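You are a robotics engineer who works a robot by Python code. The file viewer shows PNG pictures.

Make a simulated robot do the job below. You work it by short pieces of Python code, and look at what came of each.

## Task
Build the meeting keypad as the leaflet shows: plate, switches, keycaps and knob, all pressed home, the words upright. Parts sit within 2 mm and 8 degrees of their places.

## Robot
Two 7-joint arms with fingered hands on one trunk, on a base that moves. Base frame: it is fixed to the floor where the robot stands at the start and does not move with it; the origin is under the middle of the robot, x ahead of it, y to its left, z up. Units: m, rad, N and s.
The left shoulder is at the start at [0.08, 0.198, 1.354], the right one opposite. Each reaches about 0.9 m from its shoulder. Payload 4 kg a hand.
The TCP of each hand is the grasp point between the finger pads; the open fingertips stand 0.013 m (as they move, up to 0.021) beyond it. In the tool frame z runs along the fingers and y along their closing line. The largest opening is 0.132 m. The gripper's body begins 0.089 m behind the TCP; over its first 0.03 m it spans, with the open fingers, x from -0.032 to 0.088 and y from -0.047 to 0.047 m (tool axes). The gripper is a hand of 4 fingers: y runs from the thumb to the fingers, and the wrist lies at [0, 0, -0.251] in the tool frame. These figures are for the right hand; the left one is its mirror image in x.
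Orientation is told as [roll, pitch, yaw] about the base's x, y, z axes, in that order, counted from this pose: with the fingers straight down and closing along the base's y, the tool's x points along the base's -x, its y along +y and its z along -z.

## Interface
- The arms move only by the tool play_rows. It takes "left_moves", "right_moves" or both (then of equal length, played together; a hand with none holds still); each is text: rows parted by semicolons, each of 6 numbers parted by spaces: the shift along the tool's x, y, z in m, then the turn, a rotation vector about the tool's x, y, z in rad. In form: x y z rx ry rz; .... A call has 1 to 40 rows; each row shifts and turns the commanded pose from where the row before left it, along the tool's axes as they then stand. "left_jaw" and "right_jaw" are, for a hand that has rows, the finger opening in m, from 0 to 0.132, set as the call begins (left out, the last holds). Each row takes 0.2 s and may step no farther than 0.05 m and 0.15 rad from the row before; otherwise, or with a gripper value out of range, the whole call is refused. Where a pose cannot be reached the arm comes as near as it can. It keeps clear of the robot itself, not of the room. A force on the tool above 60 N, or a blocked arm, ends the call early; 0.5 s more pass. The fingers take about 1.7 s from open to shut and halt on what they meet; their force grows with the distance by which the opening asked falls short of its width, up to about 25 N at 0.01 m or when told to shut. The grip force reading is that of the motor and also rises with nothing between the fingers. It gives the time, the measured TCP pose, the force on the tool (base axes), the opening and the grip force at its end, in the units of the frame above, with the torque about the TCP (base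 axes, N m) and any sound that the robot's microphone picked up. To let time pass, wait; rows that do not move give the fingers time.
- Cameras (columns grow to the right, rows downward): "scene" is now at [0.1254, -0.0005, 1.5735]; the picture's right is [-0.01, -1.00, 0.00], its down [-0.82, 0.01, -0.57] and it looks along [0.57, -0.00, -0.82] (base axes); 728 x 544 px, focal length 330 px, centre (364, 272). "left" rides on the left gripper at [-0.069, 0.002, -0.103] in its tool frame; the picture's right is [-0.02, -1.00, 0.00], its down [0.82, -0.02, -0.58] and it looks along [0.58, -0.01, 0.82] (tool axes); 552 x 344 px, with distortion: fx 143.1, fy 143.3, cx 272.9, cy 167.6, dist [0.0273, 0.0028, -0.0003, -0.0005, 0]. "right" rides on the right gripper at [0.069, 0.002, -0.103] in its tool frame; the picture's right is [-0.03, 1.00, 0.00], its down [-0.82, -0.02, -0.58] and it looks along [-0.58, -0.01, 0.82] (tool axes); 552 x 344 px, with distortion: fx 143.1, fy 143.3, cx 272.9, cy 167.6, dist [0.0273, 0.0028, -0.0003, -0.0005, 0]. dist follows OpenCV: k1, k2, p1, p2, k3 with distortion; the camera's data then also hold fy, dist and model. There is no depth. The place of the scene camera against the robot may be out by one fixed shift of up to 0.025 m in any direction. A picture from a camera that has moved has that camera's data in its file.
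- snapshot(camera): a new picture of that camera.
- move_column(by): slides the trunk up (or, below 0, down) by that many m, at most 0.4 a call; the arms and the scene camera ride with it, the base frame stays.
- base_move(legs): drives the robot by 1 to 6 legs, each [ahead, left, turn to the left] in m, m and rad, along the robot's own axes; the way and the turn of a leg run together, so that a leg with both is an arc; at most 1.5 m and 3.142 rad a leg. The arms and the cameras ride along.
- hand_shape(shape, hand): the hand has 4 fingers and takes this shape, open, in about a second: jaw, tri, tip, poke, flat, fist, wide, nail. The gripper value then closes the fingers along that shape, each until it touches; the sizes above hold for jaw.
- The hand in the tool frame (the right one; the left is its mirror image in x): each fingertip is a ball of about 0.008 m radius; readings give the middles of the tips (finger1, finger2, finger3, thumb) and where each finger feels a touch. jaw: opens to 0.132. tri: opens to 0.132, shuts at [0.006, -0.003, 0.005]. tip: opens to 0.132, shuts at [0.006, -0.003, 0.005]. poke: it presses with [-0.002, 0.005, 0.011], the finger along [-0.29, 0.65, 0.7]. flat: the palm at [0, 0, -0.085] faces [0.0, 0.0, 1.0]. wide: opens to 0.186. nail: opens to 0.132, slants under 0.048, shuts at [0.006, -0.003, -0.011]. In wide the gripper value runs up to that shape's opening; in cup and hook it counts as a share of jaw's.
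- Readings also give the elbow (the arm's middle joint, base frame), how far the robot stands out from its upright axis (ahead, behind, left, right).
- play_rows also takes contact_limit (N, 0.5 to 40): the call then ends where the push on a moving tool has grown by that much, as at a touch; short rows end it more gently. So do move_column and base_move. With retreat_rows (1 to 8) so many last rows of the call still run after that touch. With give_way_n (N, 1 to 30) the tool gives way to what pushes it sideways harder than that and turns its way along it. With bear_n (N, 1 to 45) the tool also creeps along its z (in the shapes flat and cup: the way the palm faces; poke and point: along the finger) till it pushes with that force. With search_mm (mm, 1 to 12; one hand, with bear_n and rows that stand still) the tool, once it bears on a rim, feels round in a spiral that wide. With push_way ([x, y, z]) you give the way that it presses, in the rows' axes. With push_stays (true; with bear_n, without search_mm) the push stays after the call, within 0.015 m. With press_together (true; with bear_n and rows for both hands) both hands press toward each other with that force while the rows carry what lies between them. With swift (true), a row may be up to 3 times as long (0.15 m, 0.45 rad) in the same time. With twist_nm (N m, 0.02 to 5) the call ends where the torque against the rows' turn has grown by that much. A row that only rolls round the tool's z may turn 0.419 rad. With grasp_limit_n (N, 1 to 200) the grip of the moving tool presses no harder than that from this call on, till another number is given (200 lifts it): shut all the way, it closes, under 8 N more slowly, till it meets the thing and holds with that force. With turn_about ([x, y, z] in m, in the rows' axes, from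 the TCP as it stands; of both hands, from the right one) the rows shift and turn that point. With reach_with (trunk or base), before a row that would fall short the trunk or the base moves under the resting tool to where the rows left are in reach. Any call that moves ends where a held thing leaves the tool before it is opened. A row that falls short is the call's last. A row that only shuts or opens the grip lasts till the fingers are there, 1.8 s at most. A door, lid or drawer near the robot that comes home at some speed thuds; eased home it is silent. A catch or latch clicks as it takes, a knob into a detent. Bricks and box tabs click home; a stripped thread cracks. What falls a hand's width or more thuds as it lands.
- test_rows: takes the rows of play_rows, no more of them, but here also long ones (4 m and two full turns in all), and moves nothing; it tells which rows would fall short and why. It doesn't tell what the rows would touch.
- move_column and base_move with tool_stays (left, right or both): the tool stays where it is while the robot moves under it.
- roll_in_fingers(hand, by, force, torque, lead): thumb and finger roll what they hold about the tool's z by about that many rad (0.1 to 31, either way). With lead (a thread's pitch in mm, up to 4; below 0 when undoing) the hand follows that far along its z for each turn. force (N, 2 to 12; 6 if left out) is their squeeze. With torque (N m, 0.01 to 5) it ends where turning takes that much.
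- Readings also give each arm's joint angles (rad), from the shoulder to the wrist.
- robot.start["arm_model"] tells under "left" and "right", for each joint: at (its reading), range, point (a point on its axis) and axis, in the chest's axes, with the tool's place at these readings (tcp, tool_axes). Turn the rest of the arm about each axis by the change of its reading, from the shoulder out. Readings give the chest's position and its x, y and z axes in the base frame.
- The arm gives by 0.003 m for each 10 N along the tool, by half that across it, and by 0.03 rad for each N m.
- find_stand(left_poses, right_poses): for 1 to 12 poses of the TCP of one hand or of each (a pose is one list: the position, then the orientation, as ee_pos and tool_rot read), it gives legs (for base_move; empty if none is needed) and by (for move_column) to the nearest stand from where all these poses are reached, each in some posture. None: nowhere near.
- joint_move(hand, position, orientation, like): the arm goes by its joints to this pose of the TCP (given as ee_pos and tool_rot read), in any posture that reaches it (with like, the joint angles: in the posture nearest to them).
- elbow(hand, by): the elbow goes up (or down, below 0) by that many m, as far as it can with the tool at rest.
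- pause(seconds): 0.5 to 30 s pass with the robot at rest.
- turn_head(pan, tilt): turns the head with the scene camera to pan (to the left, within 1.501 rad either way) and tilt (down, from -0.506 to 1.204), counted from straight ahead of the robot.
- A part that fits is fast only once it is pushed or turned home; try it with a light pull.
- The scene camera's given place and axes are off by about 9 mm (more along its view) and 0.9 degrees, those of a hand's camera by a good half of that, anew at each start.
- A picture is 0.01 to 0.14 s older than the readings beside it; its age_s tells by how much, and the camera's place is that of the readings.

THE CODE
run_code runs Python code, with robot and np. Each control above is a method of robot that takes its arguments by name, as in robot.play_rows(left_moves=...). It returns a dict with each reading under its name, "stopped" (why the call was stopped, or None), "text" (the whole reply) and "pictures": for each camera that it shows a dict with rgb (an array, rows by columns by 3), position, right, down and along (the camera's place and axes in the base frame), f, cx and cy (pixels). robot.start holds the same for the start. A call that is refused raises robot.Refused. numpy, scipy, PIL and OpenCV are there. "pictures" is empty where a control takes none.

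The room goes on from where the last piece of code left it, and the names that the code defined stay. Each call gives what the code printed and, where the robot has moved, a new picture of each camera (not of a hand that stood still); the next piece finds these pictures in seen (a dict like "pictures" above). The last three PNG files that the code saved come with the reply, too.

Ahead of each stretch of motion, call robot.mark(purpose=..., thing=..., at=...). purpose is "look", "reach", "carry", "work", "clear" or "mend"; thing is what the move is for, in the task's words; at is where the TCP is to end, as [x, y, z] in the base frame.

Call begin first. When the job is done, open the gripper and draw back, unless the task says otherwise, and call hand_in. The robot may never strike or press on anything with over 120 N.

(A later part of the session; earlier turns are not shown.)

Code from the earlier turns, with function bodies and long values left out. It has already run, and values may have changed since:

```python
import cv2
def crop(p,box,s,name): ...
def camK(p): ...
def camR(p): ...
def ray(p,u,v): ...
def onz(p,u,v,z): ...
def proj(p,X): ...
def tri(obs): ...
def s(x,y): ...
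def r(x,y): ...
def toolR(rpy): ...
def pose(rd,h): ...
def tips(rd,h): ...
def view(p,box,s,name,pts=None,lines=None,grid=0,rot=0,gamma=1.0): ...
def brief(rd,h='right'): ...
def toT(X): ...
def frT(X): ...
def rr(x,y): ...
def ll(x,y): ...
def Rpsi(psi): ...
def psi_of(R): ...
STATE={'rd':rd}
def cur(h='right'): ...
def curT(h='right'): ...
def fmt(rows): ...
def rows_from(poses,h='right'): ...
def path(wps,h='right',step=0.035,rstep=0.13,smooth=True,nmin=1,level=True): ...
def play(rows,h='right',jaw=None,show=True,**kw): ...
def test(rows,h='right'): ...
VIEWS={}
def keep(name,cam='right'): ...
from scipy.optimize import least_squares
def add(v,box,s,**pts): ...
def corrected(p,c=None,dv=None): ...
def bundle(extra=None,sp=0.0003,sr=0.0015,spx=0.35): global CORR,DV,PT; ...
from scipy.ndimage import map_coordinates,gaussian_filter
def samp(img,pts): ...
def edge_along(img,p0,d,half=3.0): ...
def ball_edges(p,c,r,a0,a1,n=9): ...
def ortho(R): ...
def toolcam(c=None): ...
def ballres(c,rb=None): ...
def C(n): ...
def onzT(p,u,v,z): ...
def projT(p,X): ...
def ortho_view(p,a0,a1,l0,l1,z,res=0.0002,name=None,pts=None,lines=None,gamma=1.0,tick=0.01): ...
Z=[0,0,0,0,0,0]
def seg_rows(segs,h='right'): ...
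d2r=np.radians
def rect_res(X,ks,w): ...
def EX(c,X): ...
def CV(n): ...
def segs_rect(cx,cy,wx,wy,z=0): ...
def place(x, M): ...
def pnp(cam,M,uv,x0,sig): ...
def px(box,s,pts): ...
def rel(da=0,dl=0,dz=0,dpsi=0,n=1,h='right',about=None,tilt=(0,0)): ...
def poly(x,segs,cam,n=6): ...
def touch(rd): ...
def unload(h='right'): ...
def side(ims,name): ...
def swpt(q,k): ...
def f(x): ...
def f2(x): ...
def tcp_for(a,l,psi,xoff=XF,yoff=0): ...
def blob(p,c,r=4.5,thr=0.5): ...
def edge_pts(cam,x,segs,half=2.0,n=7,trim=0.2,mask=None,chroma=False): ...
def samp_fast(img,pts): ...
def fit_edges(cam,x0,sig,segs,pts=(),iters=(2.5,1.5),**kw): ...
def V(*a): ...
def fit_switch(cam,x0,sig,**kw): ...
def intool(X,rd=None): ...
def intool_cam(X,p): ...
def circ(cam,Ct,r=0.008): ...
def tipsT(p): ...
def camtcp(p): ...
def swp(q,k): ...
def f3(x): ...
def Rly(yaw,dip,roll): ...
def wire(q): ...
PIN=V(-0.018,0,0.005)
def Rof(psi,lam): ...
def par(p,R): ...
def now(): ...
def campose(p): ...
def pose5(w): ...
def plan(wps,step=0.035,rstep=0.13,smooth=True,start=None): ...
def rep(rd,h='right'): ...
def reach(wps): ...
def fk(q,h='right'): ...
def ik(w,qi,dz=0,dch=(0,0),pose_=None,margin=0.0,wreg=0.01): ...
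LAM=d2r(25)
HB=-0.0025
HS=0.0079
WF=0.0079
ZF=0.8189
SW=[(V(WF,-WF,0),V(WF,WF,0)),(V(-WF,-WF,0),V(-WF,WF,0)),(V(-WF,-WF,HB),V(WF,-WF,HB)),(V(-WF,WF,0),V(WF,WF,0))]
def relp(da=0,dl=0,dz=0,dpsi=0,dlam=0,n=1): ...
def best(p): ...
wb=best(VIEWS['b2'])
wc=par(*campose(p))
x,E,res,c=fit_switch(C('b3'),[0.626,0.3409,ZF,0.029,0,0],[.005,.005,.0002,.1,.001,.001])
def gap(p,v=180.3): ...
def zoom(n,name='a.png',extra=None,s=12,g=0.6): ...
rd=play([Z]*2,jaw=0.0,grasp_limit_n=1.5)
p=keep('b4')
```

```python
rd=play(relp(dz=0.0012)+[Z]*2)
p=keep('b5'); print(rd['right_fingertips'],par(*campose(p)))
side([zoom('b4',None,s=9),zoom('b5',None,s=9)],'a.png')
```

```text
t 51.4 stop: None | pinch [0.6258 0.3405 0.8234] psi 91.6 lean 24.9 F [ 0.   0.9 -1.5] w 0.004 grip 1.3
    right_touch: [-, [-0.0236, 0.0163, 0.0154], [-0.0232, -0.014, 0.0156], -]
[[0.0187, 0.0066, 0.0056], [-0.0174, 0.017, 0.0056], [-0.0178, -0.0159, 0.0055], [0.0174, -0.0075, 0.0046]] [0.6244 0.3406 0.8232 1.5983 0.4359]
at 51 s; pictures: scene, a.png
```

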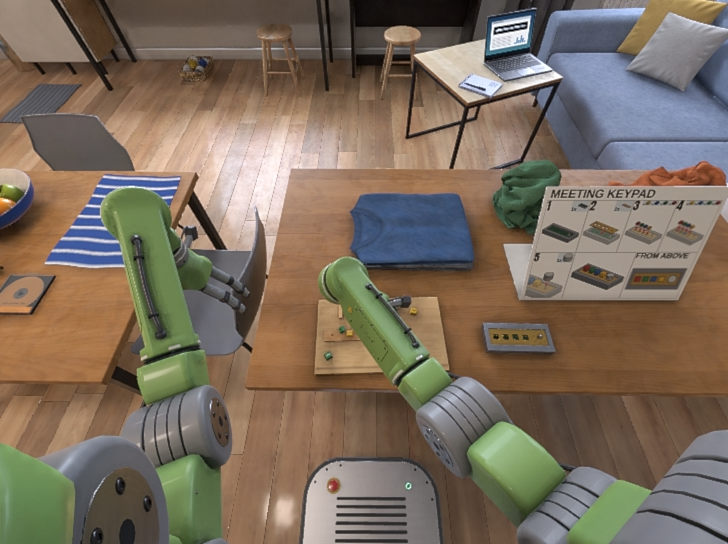

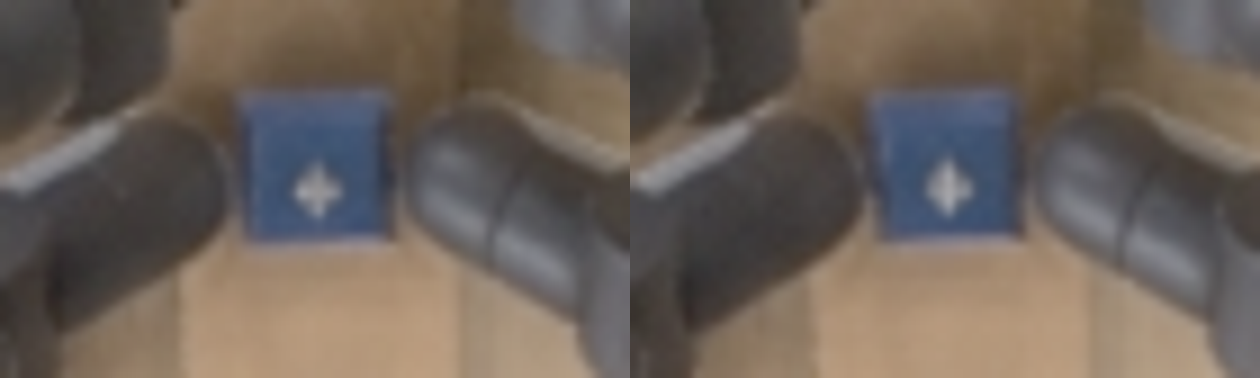

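```python
rd=play(relp(dz=0.001)+[Z]*2)
p=keep('b6'); print(rd['right_fingertips'],par(*campose(p)))
side([zoom('b5',None,s=9),zoom('b6',None,s=9)],'a.png')
```

```text
t 52.1 stop: None | pinch [0.6249 0.343  0.8246] psi 91.6 lean 24.9 F [ 0.6 -1.1 -0.3] w 0.0039 grip 1.1
    right_touch: [-, [-0.0204, 0.0082, 0.0076], [-0.02, -0.0085, 0.0078], -]
[[0.0187, 0.0066, 0.0056], [-0.018, 0.0138, 0.005], [-0.0187, -0.0139, 0.0058], [0.0174, -0.0075, 0.0046]] [0.6252 0.3415 0.8245 1.5986 0.4328]
at 52 s; pictures: scene, a.png
```

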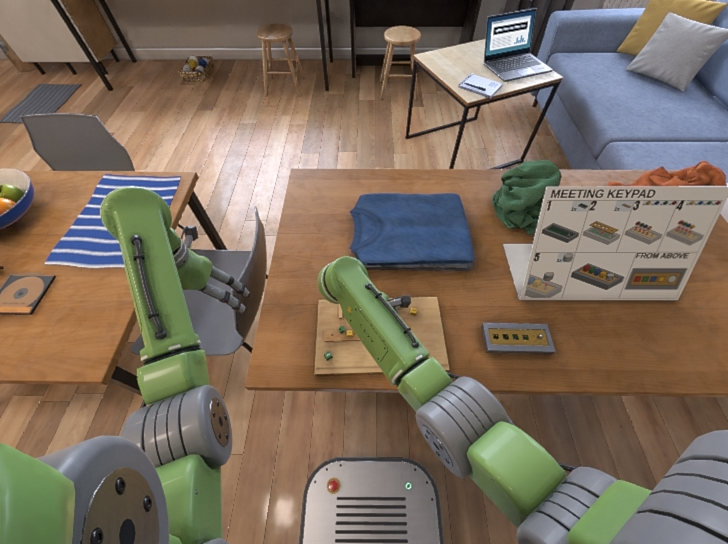

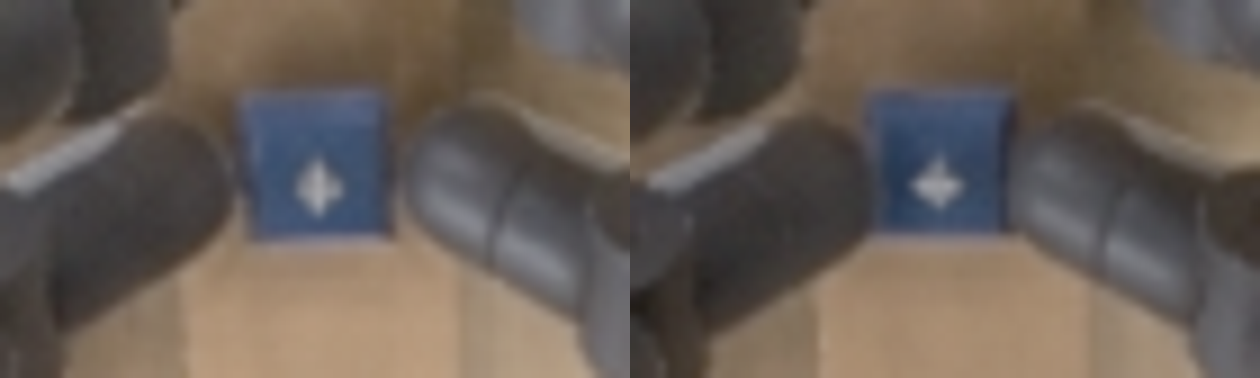

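```python
def ballgap(p):
    im=p['rgb'].astype(float); out=[]
    for v,u0,u1 in [(180.6,262,272),(180.0,278,288)]:
        t=np.arange(u0,u1,0.1); s=np.mean([samp_fast(im,np.c_[t,np.full_like(t,v+k)]) for k in (-0.7,0,0.7)],0)
        b=s[:,2]-s[:,0]; g=np.abs(np.gradient(b)); out.append(t[np.argmax(g)])
    return np.round(out,1),round(out[1]-out[0],1)
robot.mark(purpose='carry',thing='blue switch',at=pose5((0.612,0.024,0.835,d2r(88.4),LAM))[0].tolist())
rd=play(relp(dz=0.002)+[Z]*2)
p=keep('b7'); print(rd['right_fingertips'],par(*campose(p)),ballgap(VIEWS['b6']),ballgap(p))
side([zoom('b6',None,s=9),zoom('b7',None,s=9)],'a.png')
```

```text
t 52.8 stop: None | pinch [0.6258 0.3426 0.8282] psi 91.6 lean 24.9 F [ 1.1 -0.2 -0.5] w 0.0039 grip 1.1
    right_touch: [-, [-0.0206, 0.0087, 0.0081], [-0.0206, -0.007, 0.0084], -]
[[0.0176, 0.0082, 0.0048], [-0.018, 0.0138, 0.005], [-0.0187, -0.0139, 0.0058], [0.0174, -0.0075, 0.0046]] [0.6254 0.343  0.8269 1.5978 0.4334] (array([267., 280.]), np.float64(13.0)) (array([267., 280.]), np.float64(13.0))
at 53 s; pictures: scene, a.png
```

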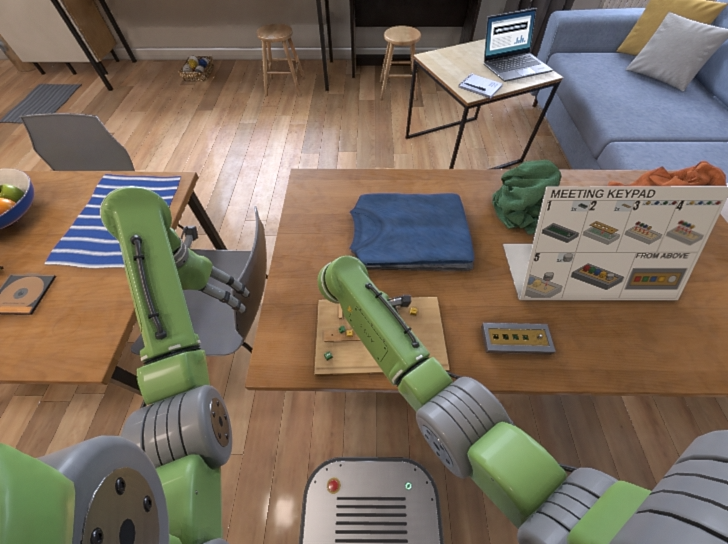

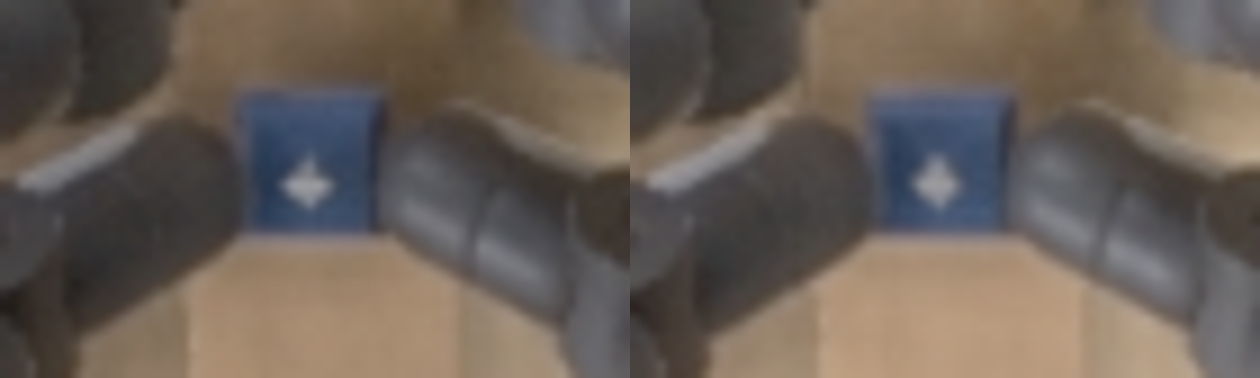

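```python
def shift(pa,pb,box):
    """sub-pixel shift of a patch from picture pa to pb"""
    def prep(p):
        g=cv2.GaussianBlur(p['rgb'].astype(np.float32),(0,0),0.7); return np.log(g+10)
    A,B=prep(pa),prep(pb); U,W_=np.meshgrid(np.arange(box[0],box[2]),np.arange(box[1],box[3])); a=A[W_,U].reshape(-1,3); a=a-a.mean(0)
    def f(d):
        b=np.stack([map_coordinates(B[...,c],[W_+d[1],U+d[0]],order=3).ravel() for c in range(3)],1); b=b-b.mean(0)
        return (a-b*(np.sum(a*b)/np.sum(b*b))).ravel()
    return np.round(least_squares(f,[0.01,0.01],diff_step=None,x_scale=1,loss='soft_l1',f_scale=0.05,jac=lambda d:np.c_[(f(d+[.05,0])-f(d-[.05,0]))/.1,(f(d+[0,.05])-f(d-[0,.05]))/.1]).x,2)
def creep(a,b): print('left finger',shift(VIEWS[a],VIEWS[b],(243,174,258,186)),'right finger',shift(VIEWS[a],VIEWS[b],(285,174,300,186)),'switch',shift(VIEWS[a],VIEWS[b],(269,172,280,183)))
creep('b6','b7')
rd=robot.pause(seconds=1.0); STATE['rd']=rd; rep(rd)
p=keep('b8'); creep('b7','b8'); creep('b6','b8')
side([zoom('b6',None,s=9),zoom('b8',None,s=9)],'a.png')
```

```text
left finger [-0.01 -0.05] right finger [-0.1   0.03] switch [ 0.03 -0.25]
t 53.8 stop: None | pinch [0.6258 0.3426 0.8281] psi 91.6 lean 24.9 F [ 0.1  0.1 -0.5] w 0.0039 grip 1.8
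    right_touch: [-, [-0.0199, 0.0074, 0.0076], [-0.0197, -0.007, 0.008], -]
left finger [-0.01  0.06] right finger [ 0.06 -0.03] switch [-0.04  0.04]
left finger [-0.02  0.01] right finger [-0.04 -0.  ] switch [-0.02 -0.2 ]
at 54 s; pictures: scene, a.png
```

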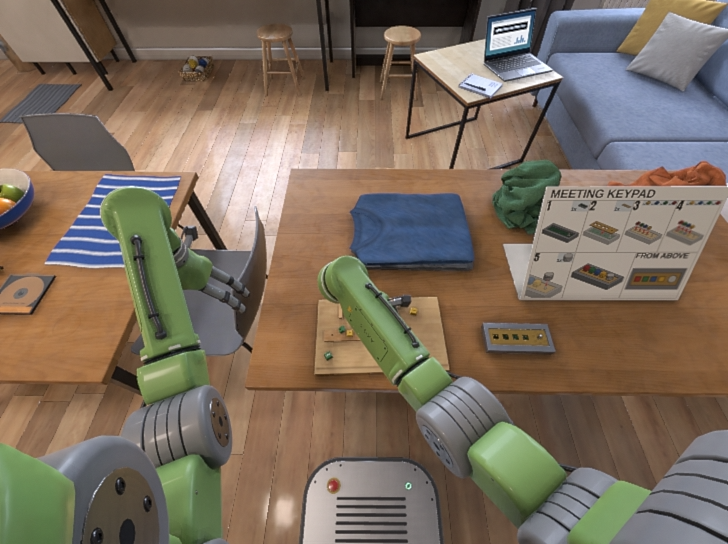

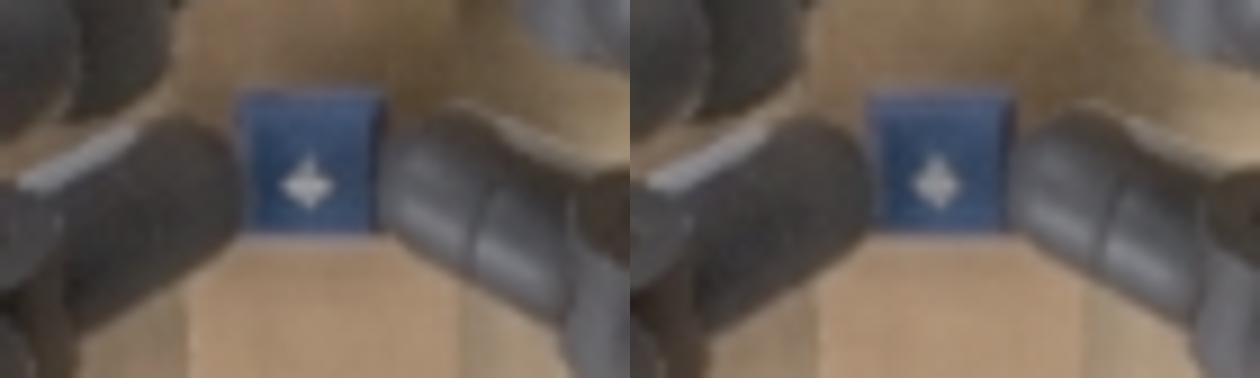

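```python
KC=V(0.6119,0.0183); KY=d2r(-1.6)
def spot(off): return KC+off*V(-np.sin(KY),np.cos(KY))
HOLE=dict(red=0.054,green=0.030,blue=0.006,yellow=-0.018,knob=-0.050)
PK=np.pi/2+KY
w=now(); h=spot(HOLE['blue'])
rows=plan([(w[0],w[1]-0.002,0.845,w[3],LAM),(0.624,0.30,0.856,w[3],LAM),(h[0],h[1]+0.04,0.856,PK,LAM),(h[0],h[1],0.843,PK,LAM)],step=0.026)
print(len(rows))
rd=play(rows+[Z])
p=keep('b9'); print(par(*campose(p))); creep('b8','b9')
view(p,(215,70,335,235),7,'a.png',grid=10,gamma=0.7)
```

```text
14
t 57.7 stop: None | pinch [0.6112 0.0228 0.8421] psi 88.7 lean 25.0 F [ 0.1 -0.5 -0.2] w 0.0039 grip 1.3
    right_touch: [-, [-0.0198, 0.0076, 0.007], [-0.0202, -0.0076, 0.0081], -]
[0.611  0.022  0.8427 1.5464 0.438 ]
left finger [-0.48 -1.09] right finger [0.49 0.67] switch [0.03 0.22]
at 58 s; pictures: scene, right, a.png
```

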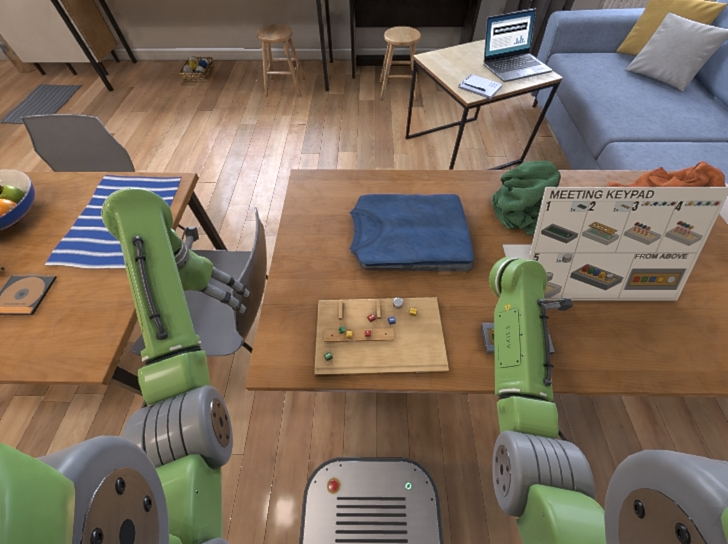

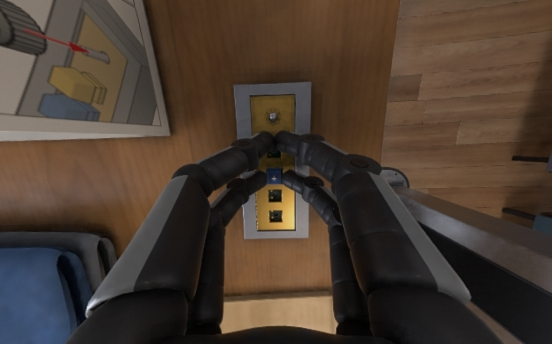

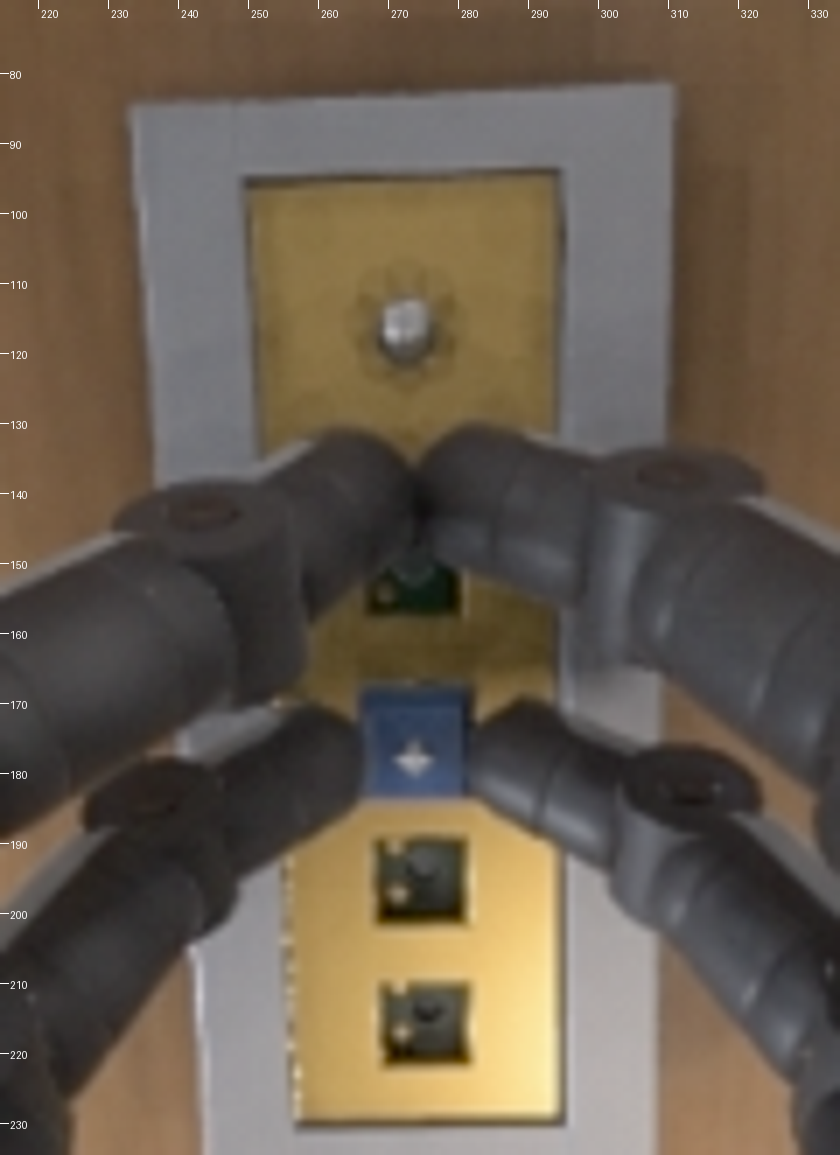

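```python
ZP=0.8213
def case_segs(holes):
    s=segs_rect(0,0,0.0722,0.160,0.001)
    for k in holes: s+=segs_rect(0,HOLE[k],0.0141,0.0141,0)
    return s
def fmask(q):
    u,v=q
    if 127<v<153 and 200<u<345: return False
    if 127<v<207 and (u<266.5 or u>281): return False
    if 165<v<186: return False
    if v>=207 and (u<232 or u>320): return False
    return True
def fit_case(n,holes,mask=fmask,x0=None):
    cam=C(n); x0=np.r_[KC,ZP,KY,0,0] if x0 is None else x0
    segs=case_segs(holes); x,E,res=fit_edges(cam,x0,[.004,.004,.0006,.03,.004,.004],segs,iters=(3.5,2,1.5),mask=mask,n=11,trim=0.12)
    return x,E,res,segs
def fit_held(n,dzf=0.005,tilt=0.1):
    p=VIEWS[n]; w=par(*campose(p)); cam=C(n)
    x0=np.r_[w[0],w[1],w[2]-dzf,w[3]-np.pi/2,0,0]
    c=blob(cam,projT(cam,place(x0,V(0,0,HS)))[0])
    def m(q): return not(174.5<q[1]<183 and abs(q[0]-274.3)>5.5)
    x,E,res=fit_edges(cam,x0,[.003,.003,.0002,.1,tilt,tilt],SW,pts=[(V(0,0,HS),c,0.15)],chroma=True,mask=m,n=11,trim=0.1)
    return x,E,res,c,w
for n_,dz in [('b3',0.0026),('b5',0.0038),('b6',0.005),('b8',0.005),('b9',0.005)]:
    xs,Es,res,c,w=fit_held(n_,dz); print(n_,'flange-pinch',np.round((xs[:2]-w[:2])*1000,2),'yaw-psi, tilts',np.round(np.degrees([xs[3]-w[3]+np.pi/2,xs[4],xs[5]]),1),res,c)
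xk,E,res,segs=fit_case('b9',['red','green','yellow']); print(xk[:3],np.degrees(xk[3:]),res)
tgt=place(xk,V(0,HOLE['blue'],0))[0]; print('target',tgt,'switch',xs[:3],'move',np.round((tgt-xs[:3])[:2]*1000,2),'yaw',np.degrees(xk[3]-xs[3]))
view(VIEWS['b9'],(225,140,325,240),11,'a.png',pts=[e[1] for e in E+Es]+[c],gamma=0.7)
```

```text
b3 flange-pinch [-0.31 -0.81] yaw-psi, tilts [-0.1 -0.3 -0. ] [0.14, -0.13, 0.68, -0.54] [274.6375 178.4938]
b5 flange-pinch [-0.21 -0.77] yaw-psi, tilts [ 0.1 -2.  -2.5] [0.2, -0.33, 0.33, -0.23] [274.9179 178.4664]
b6 flange-pinch [ 0.04 -0.63] yaw-psi, tilts [ 1.6 -1.7  3.9] [0.91, -0.56, 0.44, -0.47] [273.6324 178.2558]
b8 flange-pinch [ 0.19 -0.77] yaw-psi, tilts [-1.5 -1.3  2.4] [0.72, -0.5, 0.75, -0.52] [273.6803 177.9993]
b9 flange-pinch [ 0.78 -0.64] yaw-psi, tilts [-2.2 -1.4 -1.5] [0.77, -0.43, 0.06, -0.05] [273.569  178.2626]
[0.6111 0.0169 0.8217] [-1.6183  0.0176  0.052 ] [-0.03, 0.27, 0.03, 0.01, 0.07, 0.07, 0.0, 0.08, -0.18, -0.09, -0.37, None, None, 0.06, 0.09, 0.14]
target [0.6113 0.0229 0.8217] switch [0.6118 0.0214 0.8377] move [-0.51  1.5 ] yaw 1.9854384996365264
at 58 s; pictures: a.png
```

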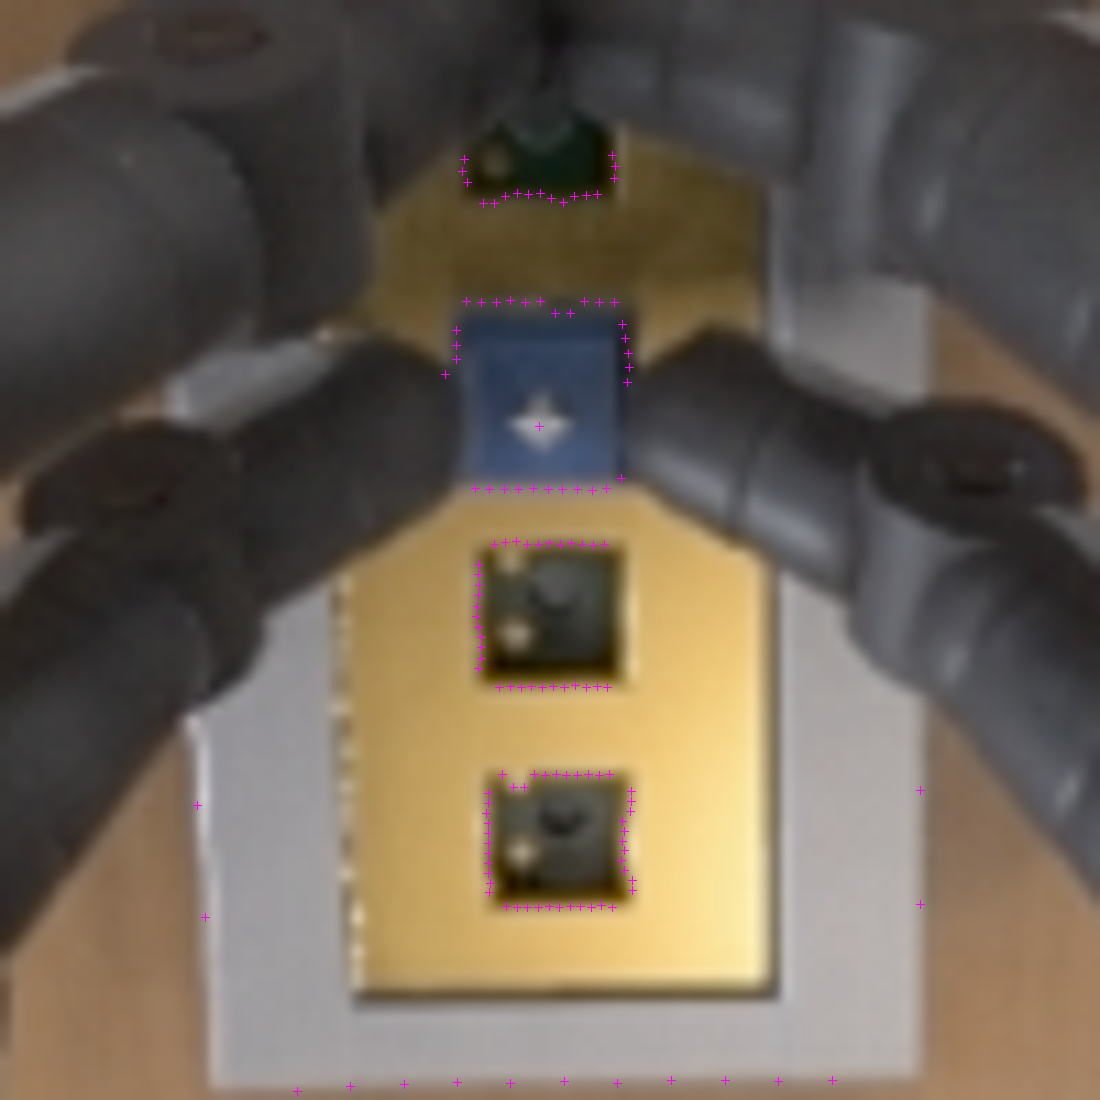

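```python
def held_pos(n,hc=0.0125,hs=0.01535):
    """switch's axis from its stem, taken as upright; hc: ball centres over the switch's foot"""
    p=VIEWS[n]; w=par(*campose(p)); cam=C(n); zs=w[2]-hc+hs
    c=blob(cam,projT(cam,V(w[0],w[1],zs))[0]); X=onzT(cam,*c,zs); X[2]=w[2]-hc; return X,w,c
for n_,hc in [('b3',0.0102),('b5',0.0114),('b9',0.0125)]:
    X,w,c=held_pos(n_,hc); print(n_,np.round((X-w[:3])*1000,2))
rd=play(relp(-0.0001,0.0015,-0.0063,n=2)+[Z])
p=keep('b10')
X,w,c=held_pos('b10'); xk,E,res,segs=fit_case('b10',['red','green','yellow']); tgt=place(xk,V(0,HOLE['blue'],0))[0]
print(w,xk[:3],np.degrees(xk[3:]),'move',np.round((tgt-X)*1000,2))
view(p,(225,140,325,240),11,'a.png',pts=[e[1] for e in E]+[c],lines=poly(xk,segs_rect(0,HOLE['blue'],0.0158,0.0158,X[2]+0.00746-xk[2]),C('b10')),gamma=0.7)
```

```text
b3 [ -0.32  -0.79 -10.2 ]
b5 [ -0.57  -0.49 -11.4 ]
b9 [  0.59  -0.41 -12.5 ]
t 58.5 stop: None | pinch [0.6115 0.026  0.8368] psi 88.7 lean 25.0 F [-0.1 -0.1  0. ] w 0.0039 grip 1.2
    right_touch: [-, [-0.0196, 0.0079, 0.0079], [-0.02, -0.0071, 0.0078], -]
[0.612  0.0255 0.8359 1.5466 0.4367] [0.6128 0.0182 0.8204] [-1.4845  0.1007 -0.0109] move [ 0.33 -0.94 -2.96]
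at 59 s; pictures: scene, right, a.png
```

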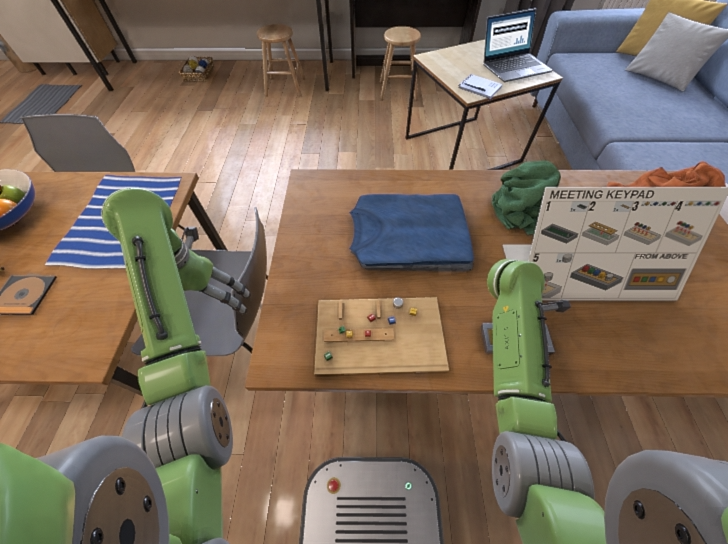

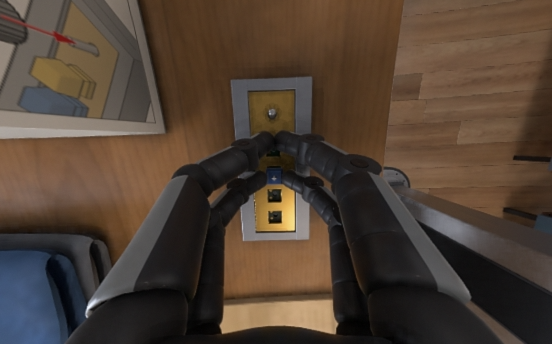

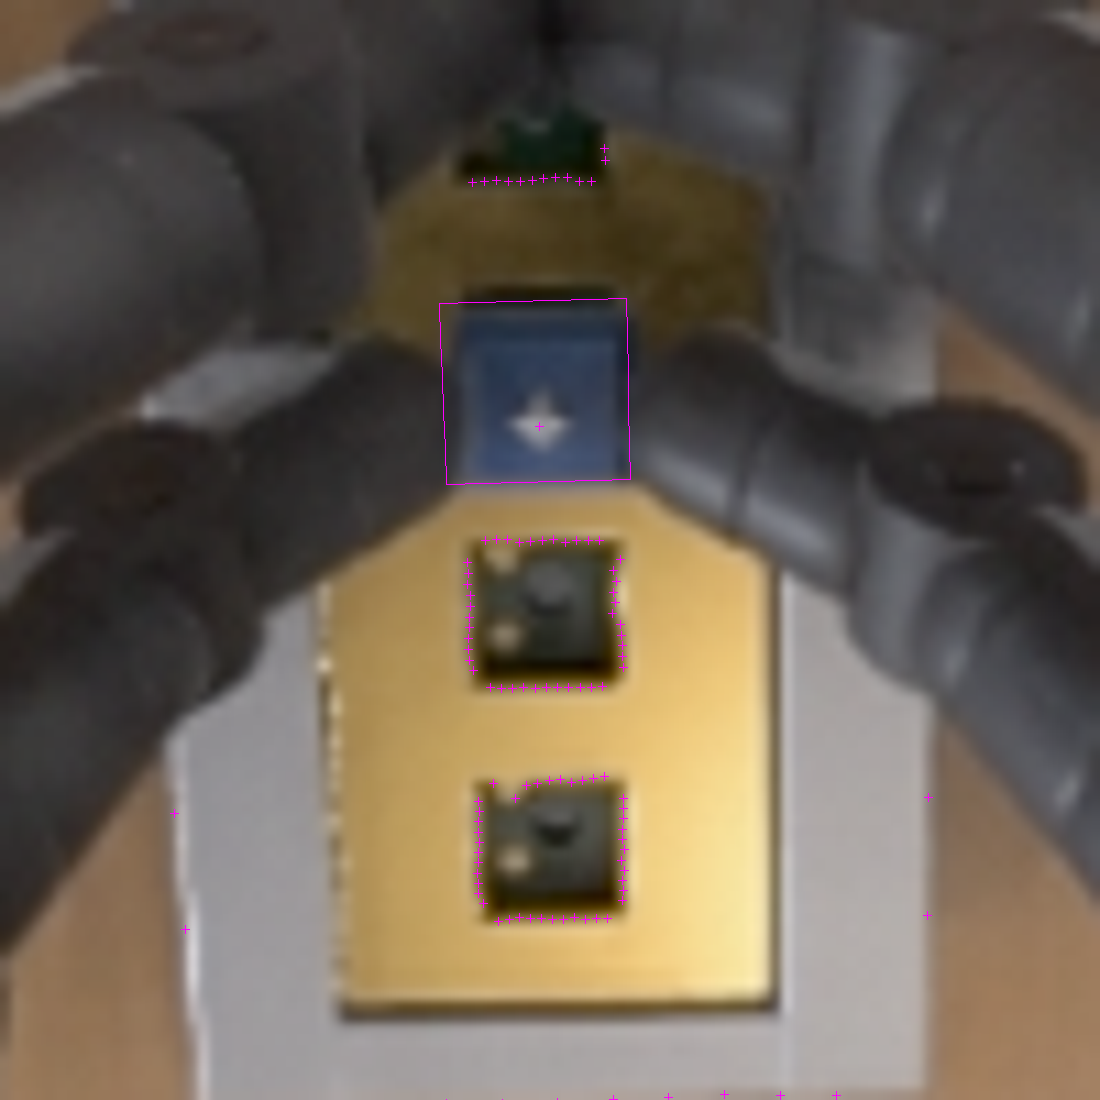

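```python
def down_way(): return (cur()[1].T@V(0,0,-1)).tolist()
def check(n,key,holes,hc=0.0125,name='a.png',s=11):
    p=VIEWS[n]; X,w,c=held_pos(n,hc); xk,E,res,segs=fit_case(n,holes); tgt=place(xk,V(0,HOLE[key],0))[0]
    print('pinch',w[:3],'case',xk[:3],np.round(np.degrees(xk[3:]),2),'stem px',c,'move',np.round((tgt-X)*1000,2))
    view(p,(225,140,325,240),s,name,pts=[e[1] for e in E]+[c],lines=poly(xk,segs_rect(0,HOLE[key],0.0158,0.0158,X[2]+0.00746-xk[2]),C(n)),gamma=0.7)
    return tgt-X
rd=play(relp(0.0004,-0.0007,-0.0007,d2r(1.1))+[Z])
keep('b11'); m=check('b11','blue',['red','green','yellow'])
```

```text
t 59.2 stop: None | pinch [0.6112 0.0269 0.8369] psi 89.7 lean 25.2 F [-0.1  1.   0.7] w 0.0036 grip 1.1
    right_touch: [-, [-0.0199, 0.0071, 0.0079], [-0.0201, -0.0081, 0.0078], -]
pinch [0.6122 0.0241 0.8364] case [0.6128 0.0175 0.8214] [-1.6   0.08  0.01] stem px [273.7436 178.3215] move [ 0.4  -0.29 -2.58]
at 59 s; pictures: scene, a.png
```

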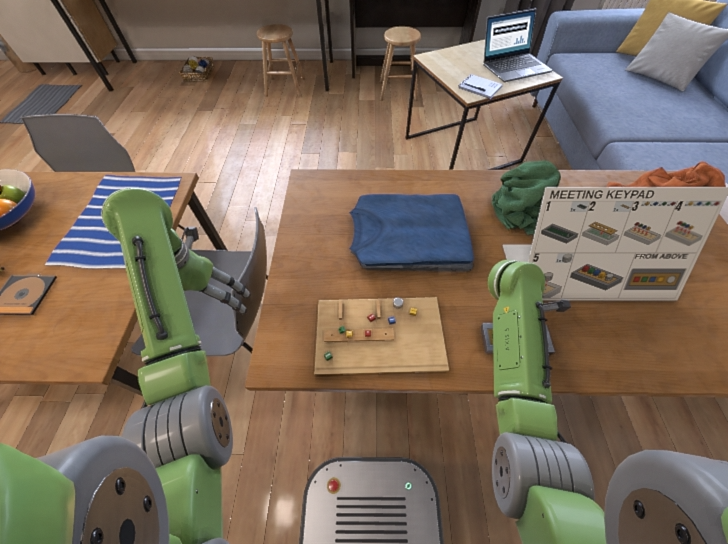

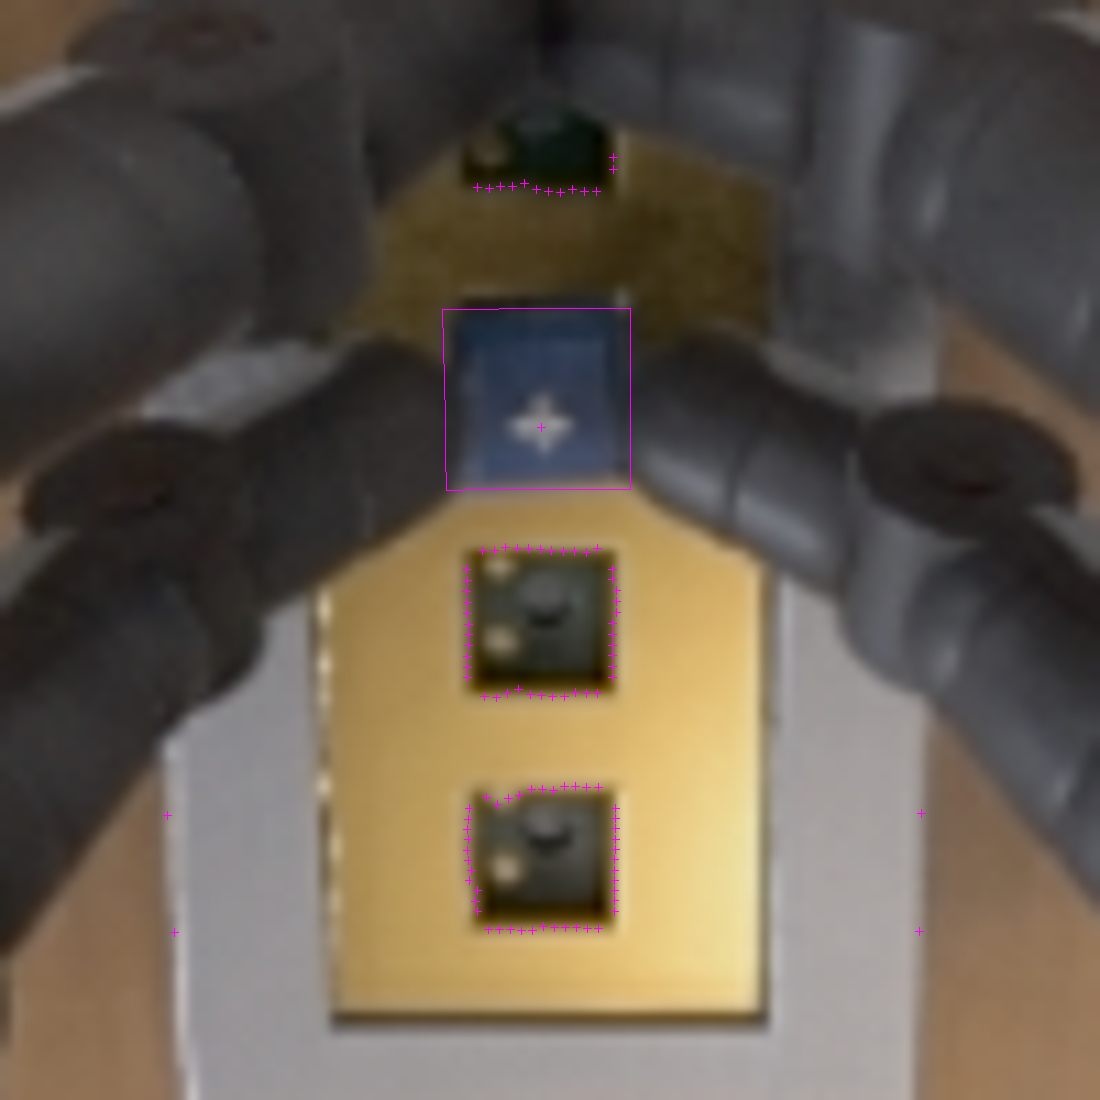

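```python
rd=play(relp(0.0004,-0.0003,-0.001)+relp(0,0,-0.0045,n=4),contact_limit=2.0)
keep('b12'); m=check('b12','blue',['red','green','yellow']); creep('b11','b12'); print(rd['right_fingertips'])
```

```text
t 60.6 stop: stopped in row 4 (right hand): the force on the tool changed by as much as was asked; the commanded pose now lies on the row's line, as far along as the tool got | pinch [0.6121 0.0256 0.8359] psi 89.5 lean 24.9 F [0.1 0.5 1.6] w 0.0037 grip 1.5
    right_touch: [-, [-0.0195, 0.0085, 0.0076], [-0.0191, -0.0074, 0.0073], -]
pinch [0.6126 0.0251 0.8355] case [0.6123 0.018  0.8222] [-1.49  0.02 -0.03] stem px [274.1643 179.6242] move [-0.26 -1.87 -0.81]
left finger [0.01 0.01] right finger [0.41 0.06] switch [0.62 1.34]
[[0.0176, 0.0082, 0.0048], [-0.0182, 0.0123, 0.0055], [-0.0183, -0.0127, 0.0052], [0.0174, -0.0075, 0.0046]]
at 61 s; pictures: scene, a.png
```

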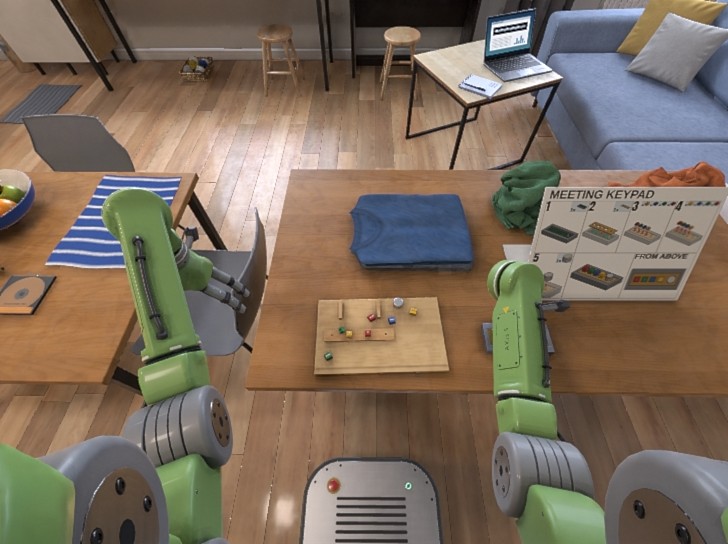

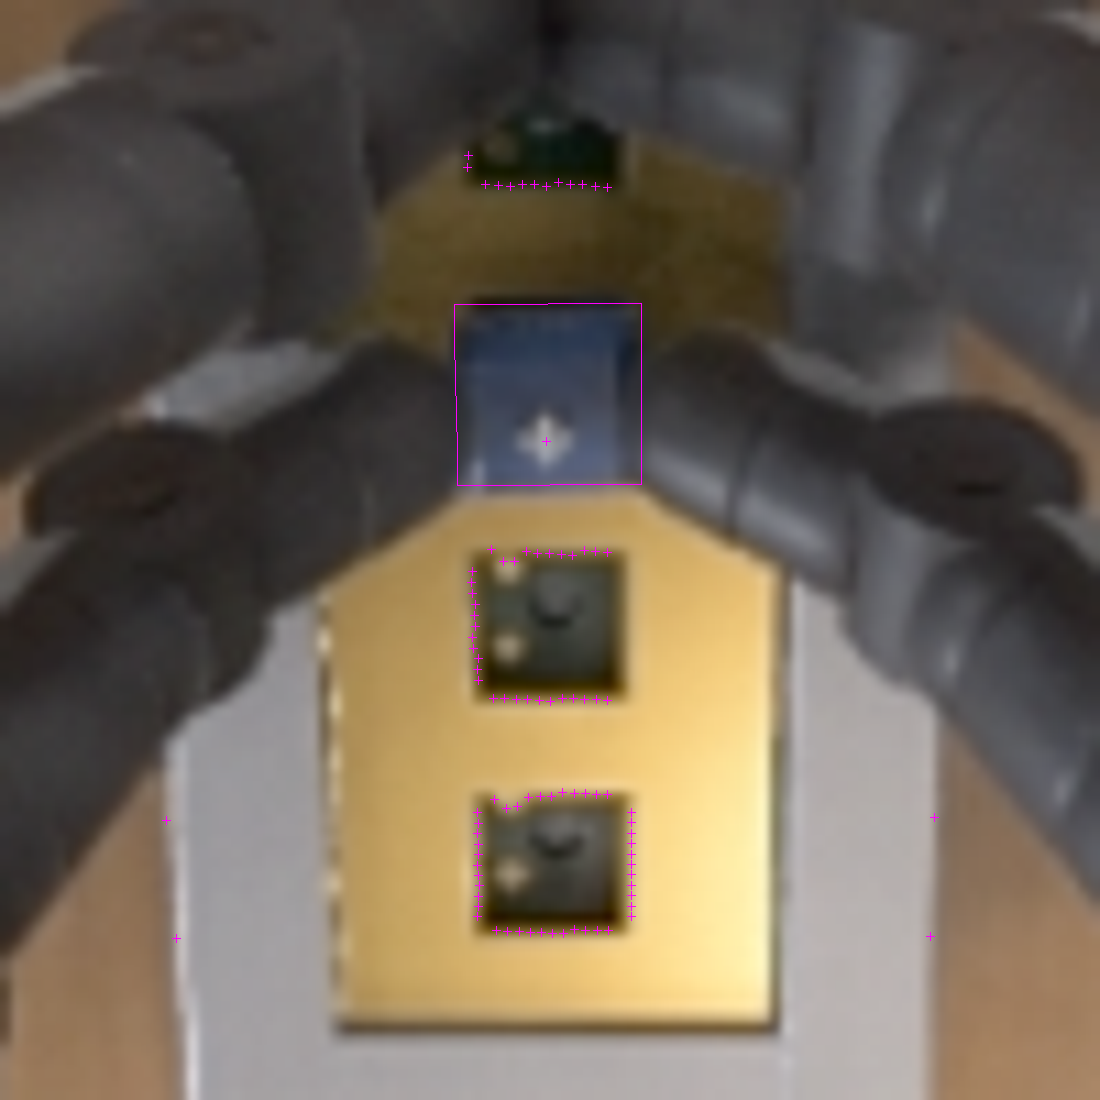

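```python
def stack(n,k=6,cam='right'):
    a=[robot.snapshot(camera=cam)['pictures'][cam]['rgb'].astype(float) for _ in range(k)]
    print('differences',[round(np.abs(x-a[0]).mean(),2) for x in a[1:]])
    p=dict(VIEWS[n]); p['rgb']=np.mean([x*a[0].mean()/x.mean() for x in a],0).clip(0,255).astype(np.uint8); VIEWS[n+'s']=p
stack('b12')
def zz(n,g=0.5): return view(VIEWS[n],(258,160,290,192),14,None,gamma=g)
side([zz('b8'),zz('b10'),zz('b11'),zz('b12s')],'a.png')
for n_ in ['b9','b10','b11','b12']:
    cam=C(n_); x,E,res=fit_edges(cam,np.r_[KC,ZP,KY,0,0],[.004,.004,.01,.03,.01,.01],case_segs(['red','green','yellow']),iters=(3.5,2,1.5),mask=fmask,n=15,trim=0.1)
    w=par(*campose(VIEWS[n_])); print(n_,'pinch over plate',np.round((w[:3]-place(x,V(0,HOLE['blue'],0))[0])*1000,2),np.round(np.degrees(x[3:]),2),res)
```

```text
differences [np.float64(7.01), np.float64(0.87), np.float64(0.8), np.float64(0.95), np.float64(1.18)]
b9 pinch over plate [-0.29 -0.83 21.01] [-1.61 -0.    0.12] [-0.01, 0.27, 0.08, 0.08, 0.1, 0.09, -0.01, 0.08, -0.2, -0.08, -0.4, None, None, 0.03, 0.1, 0.12]
b10 pinch over plate [-0.89  1.39 15.42] [-1.58  0.23  0.02] [0.01, 0.07, 0.01, -0.12, 0.07, 0.04, -0.03, 0.07, -0.24, 0.03, -0.19, 0.03, None, None, -0.0, 0.5]
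b11 pinch over plate [-0.88  0.67 15.07] [-1.61  0.16  0.03] [-0.0, 0.14, 0.01, -0.07, -0.07, 0.14, -0.14, 0.12, -0.12, 0.18, -0.12, 0.2, None, None, 0.04, 0.24]
b12 pinch over plate [ 0.07  1.08 13.26] [-1.65  0.13 -0.17] [0.01, 0.09, -0.03, 0.06, 0.18, 0.05, 0.13, 0.04, -0.08, -0.04, -0.18, None, None, 0.0, 0.09, None]
at 61 s; pictures: a.png
```

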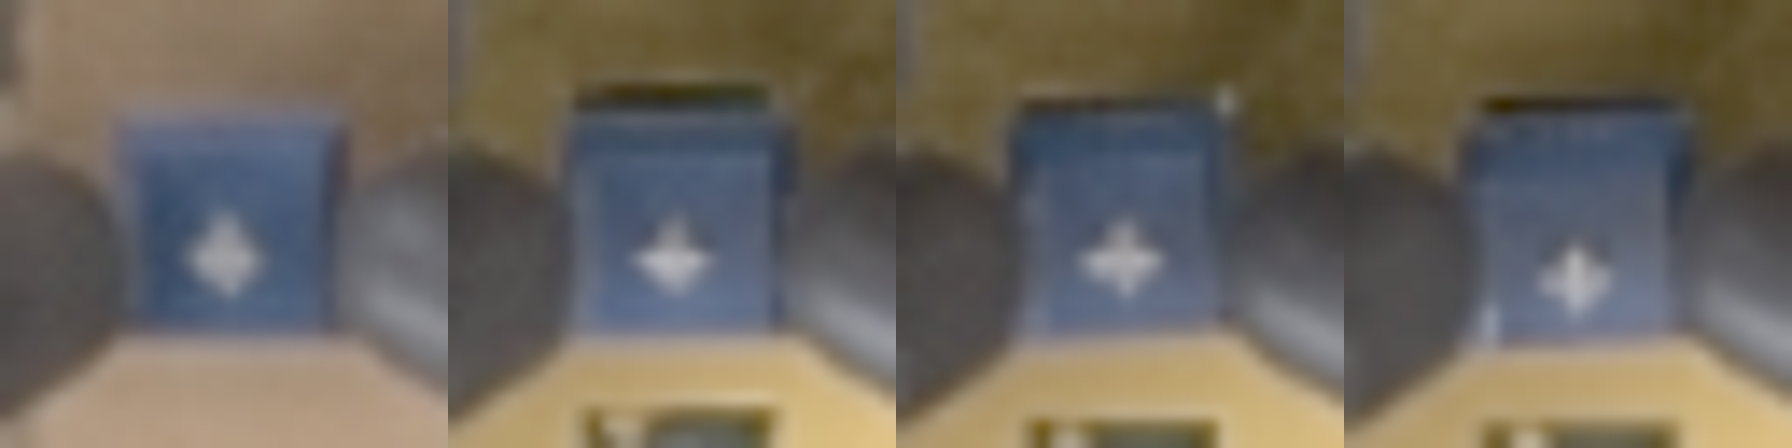

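```python
def over(n,key,holes):
    cam=C(n); x,E,res=fit_edges(cam,np.r_[KC,ZP,KY,0,0],[.004,.004,.01,.03,.005,.005],case_segs(holes),iters=(3.5,2,1.5),mask=fmask,n=15,trim=0.1)
    w=par(*campose(VIEWS[n])); o=w[:3]-place(x,V(0,HOLE[key],0))[0]
    c=blob(cam,projT(cam,V(w[0],w[1],w[2]+0.003))[0])
    print(n,'pinch over hole (mm)',np.round(o*1000,2),'yaw hand-case %.1f'%np.degrees(w[3]-np.pi/2-x[3]),'case',x[:3],'%.2f'%np.degrees(x[3]),'stem px',np.round(c,2)); return o,x,w
robot.mark(purpose='work',thing='blue switch',at=pose5((0.612,0.0255,0.834,PK,LAM))[0].tolist())
rd=play(relp(0,0.0005,0.0009)+relp(0,0.001,0)+[Z])
keep('b13'); over('b13','blue',['red','green','yellow'])
side([zz('b12s'),zz('b13')],'a.png')
```

```text
t 61.3 stop: None | pinch [0.6126 0.027  0.8352] psi 89.5 lean 25.2 F [ 0.2 -0.4  0.8] w 0.0036 grip 1.7
    right_touch: [-, [-0.0198, 0.0068, 0.0083], [-0.0194, -0.0075, 0.0086], -]
b13 pinch over hole (mm) [-0.11  1.94 14.03] yaw hand-case 1.2 case [0.6121 0.0173 0.8209] -1.63 stem px [274.37 178.78]
at 61 s; pictures: scene, a.png
```

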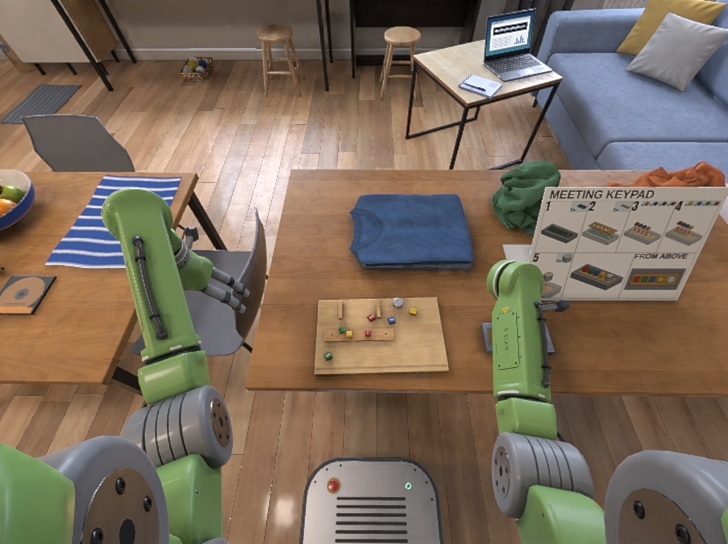

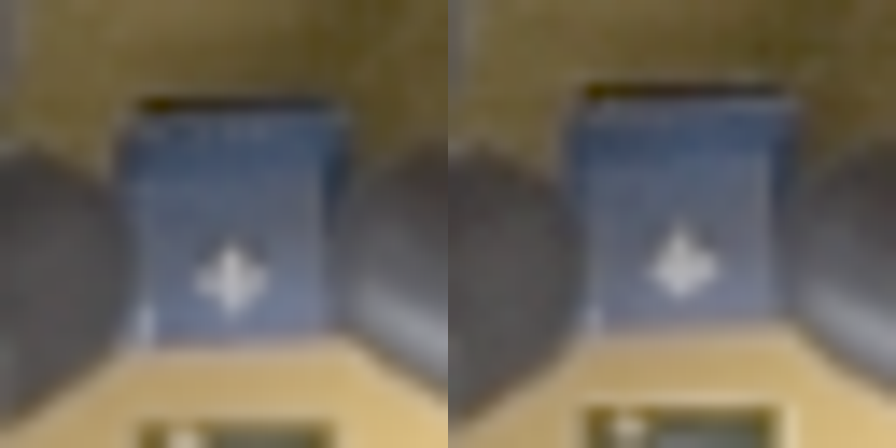

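```python
rd=play(relp(0,-0.0017,0,n=2)+[Z])
keep('b14'); over('b14','blue',['red','green','yellow']); print(rd['right_fingertips'])
side([zz('b11'),zz('b13'),zz('b14')],'a.png')
```

```text
t 62.0 stop: None | pinch [0.6115 0.025  0.8352] psi 89.7 lean 25.0 F [-0.3  0.1  0.4] w 0.0036 grip 1.5
    right_touch: [-, [-0.0205, 0.0081, 0.0081], [-0.02, -0.0073, 0.0073], -]
b14 pinch over hole (mm) [-0.24  0.62 13.84] yaw hand-case 1.2 case [0.6124 0.0175 0.8208] -1.58 stem px [274.34 179.5 ]
[[0.0176, 0.0082, 0.0048], [-0.0173, 0.0144, 0.0051], [-0.0183, -0.0127, 0.0052], [0.0174, -0.0075, 0.0046]]
at 62 s; pictures: scene, a.png
```

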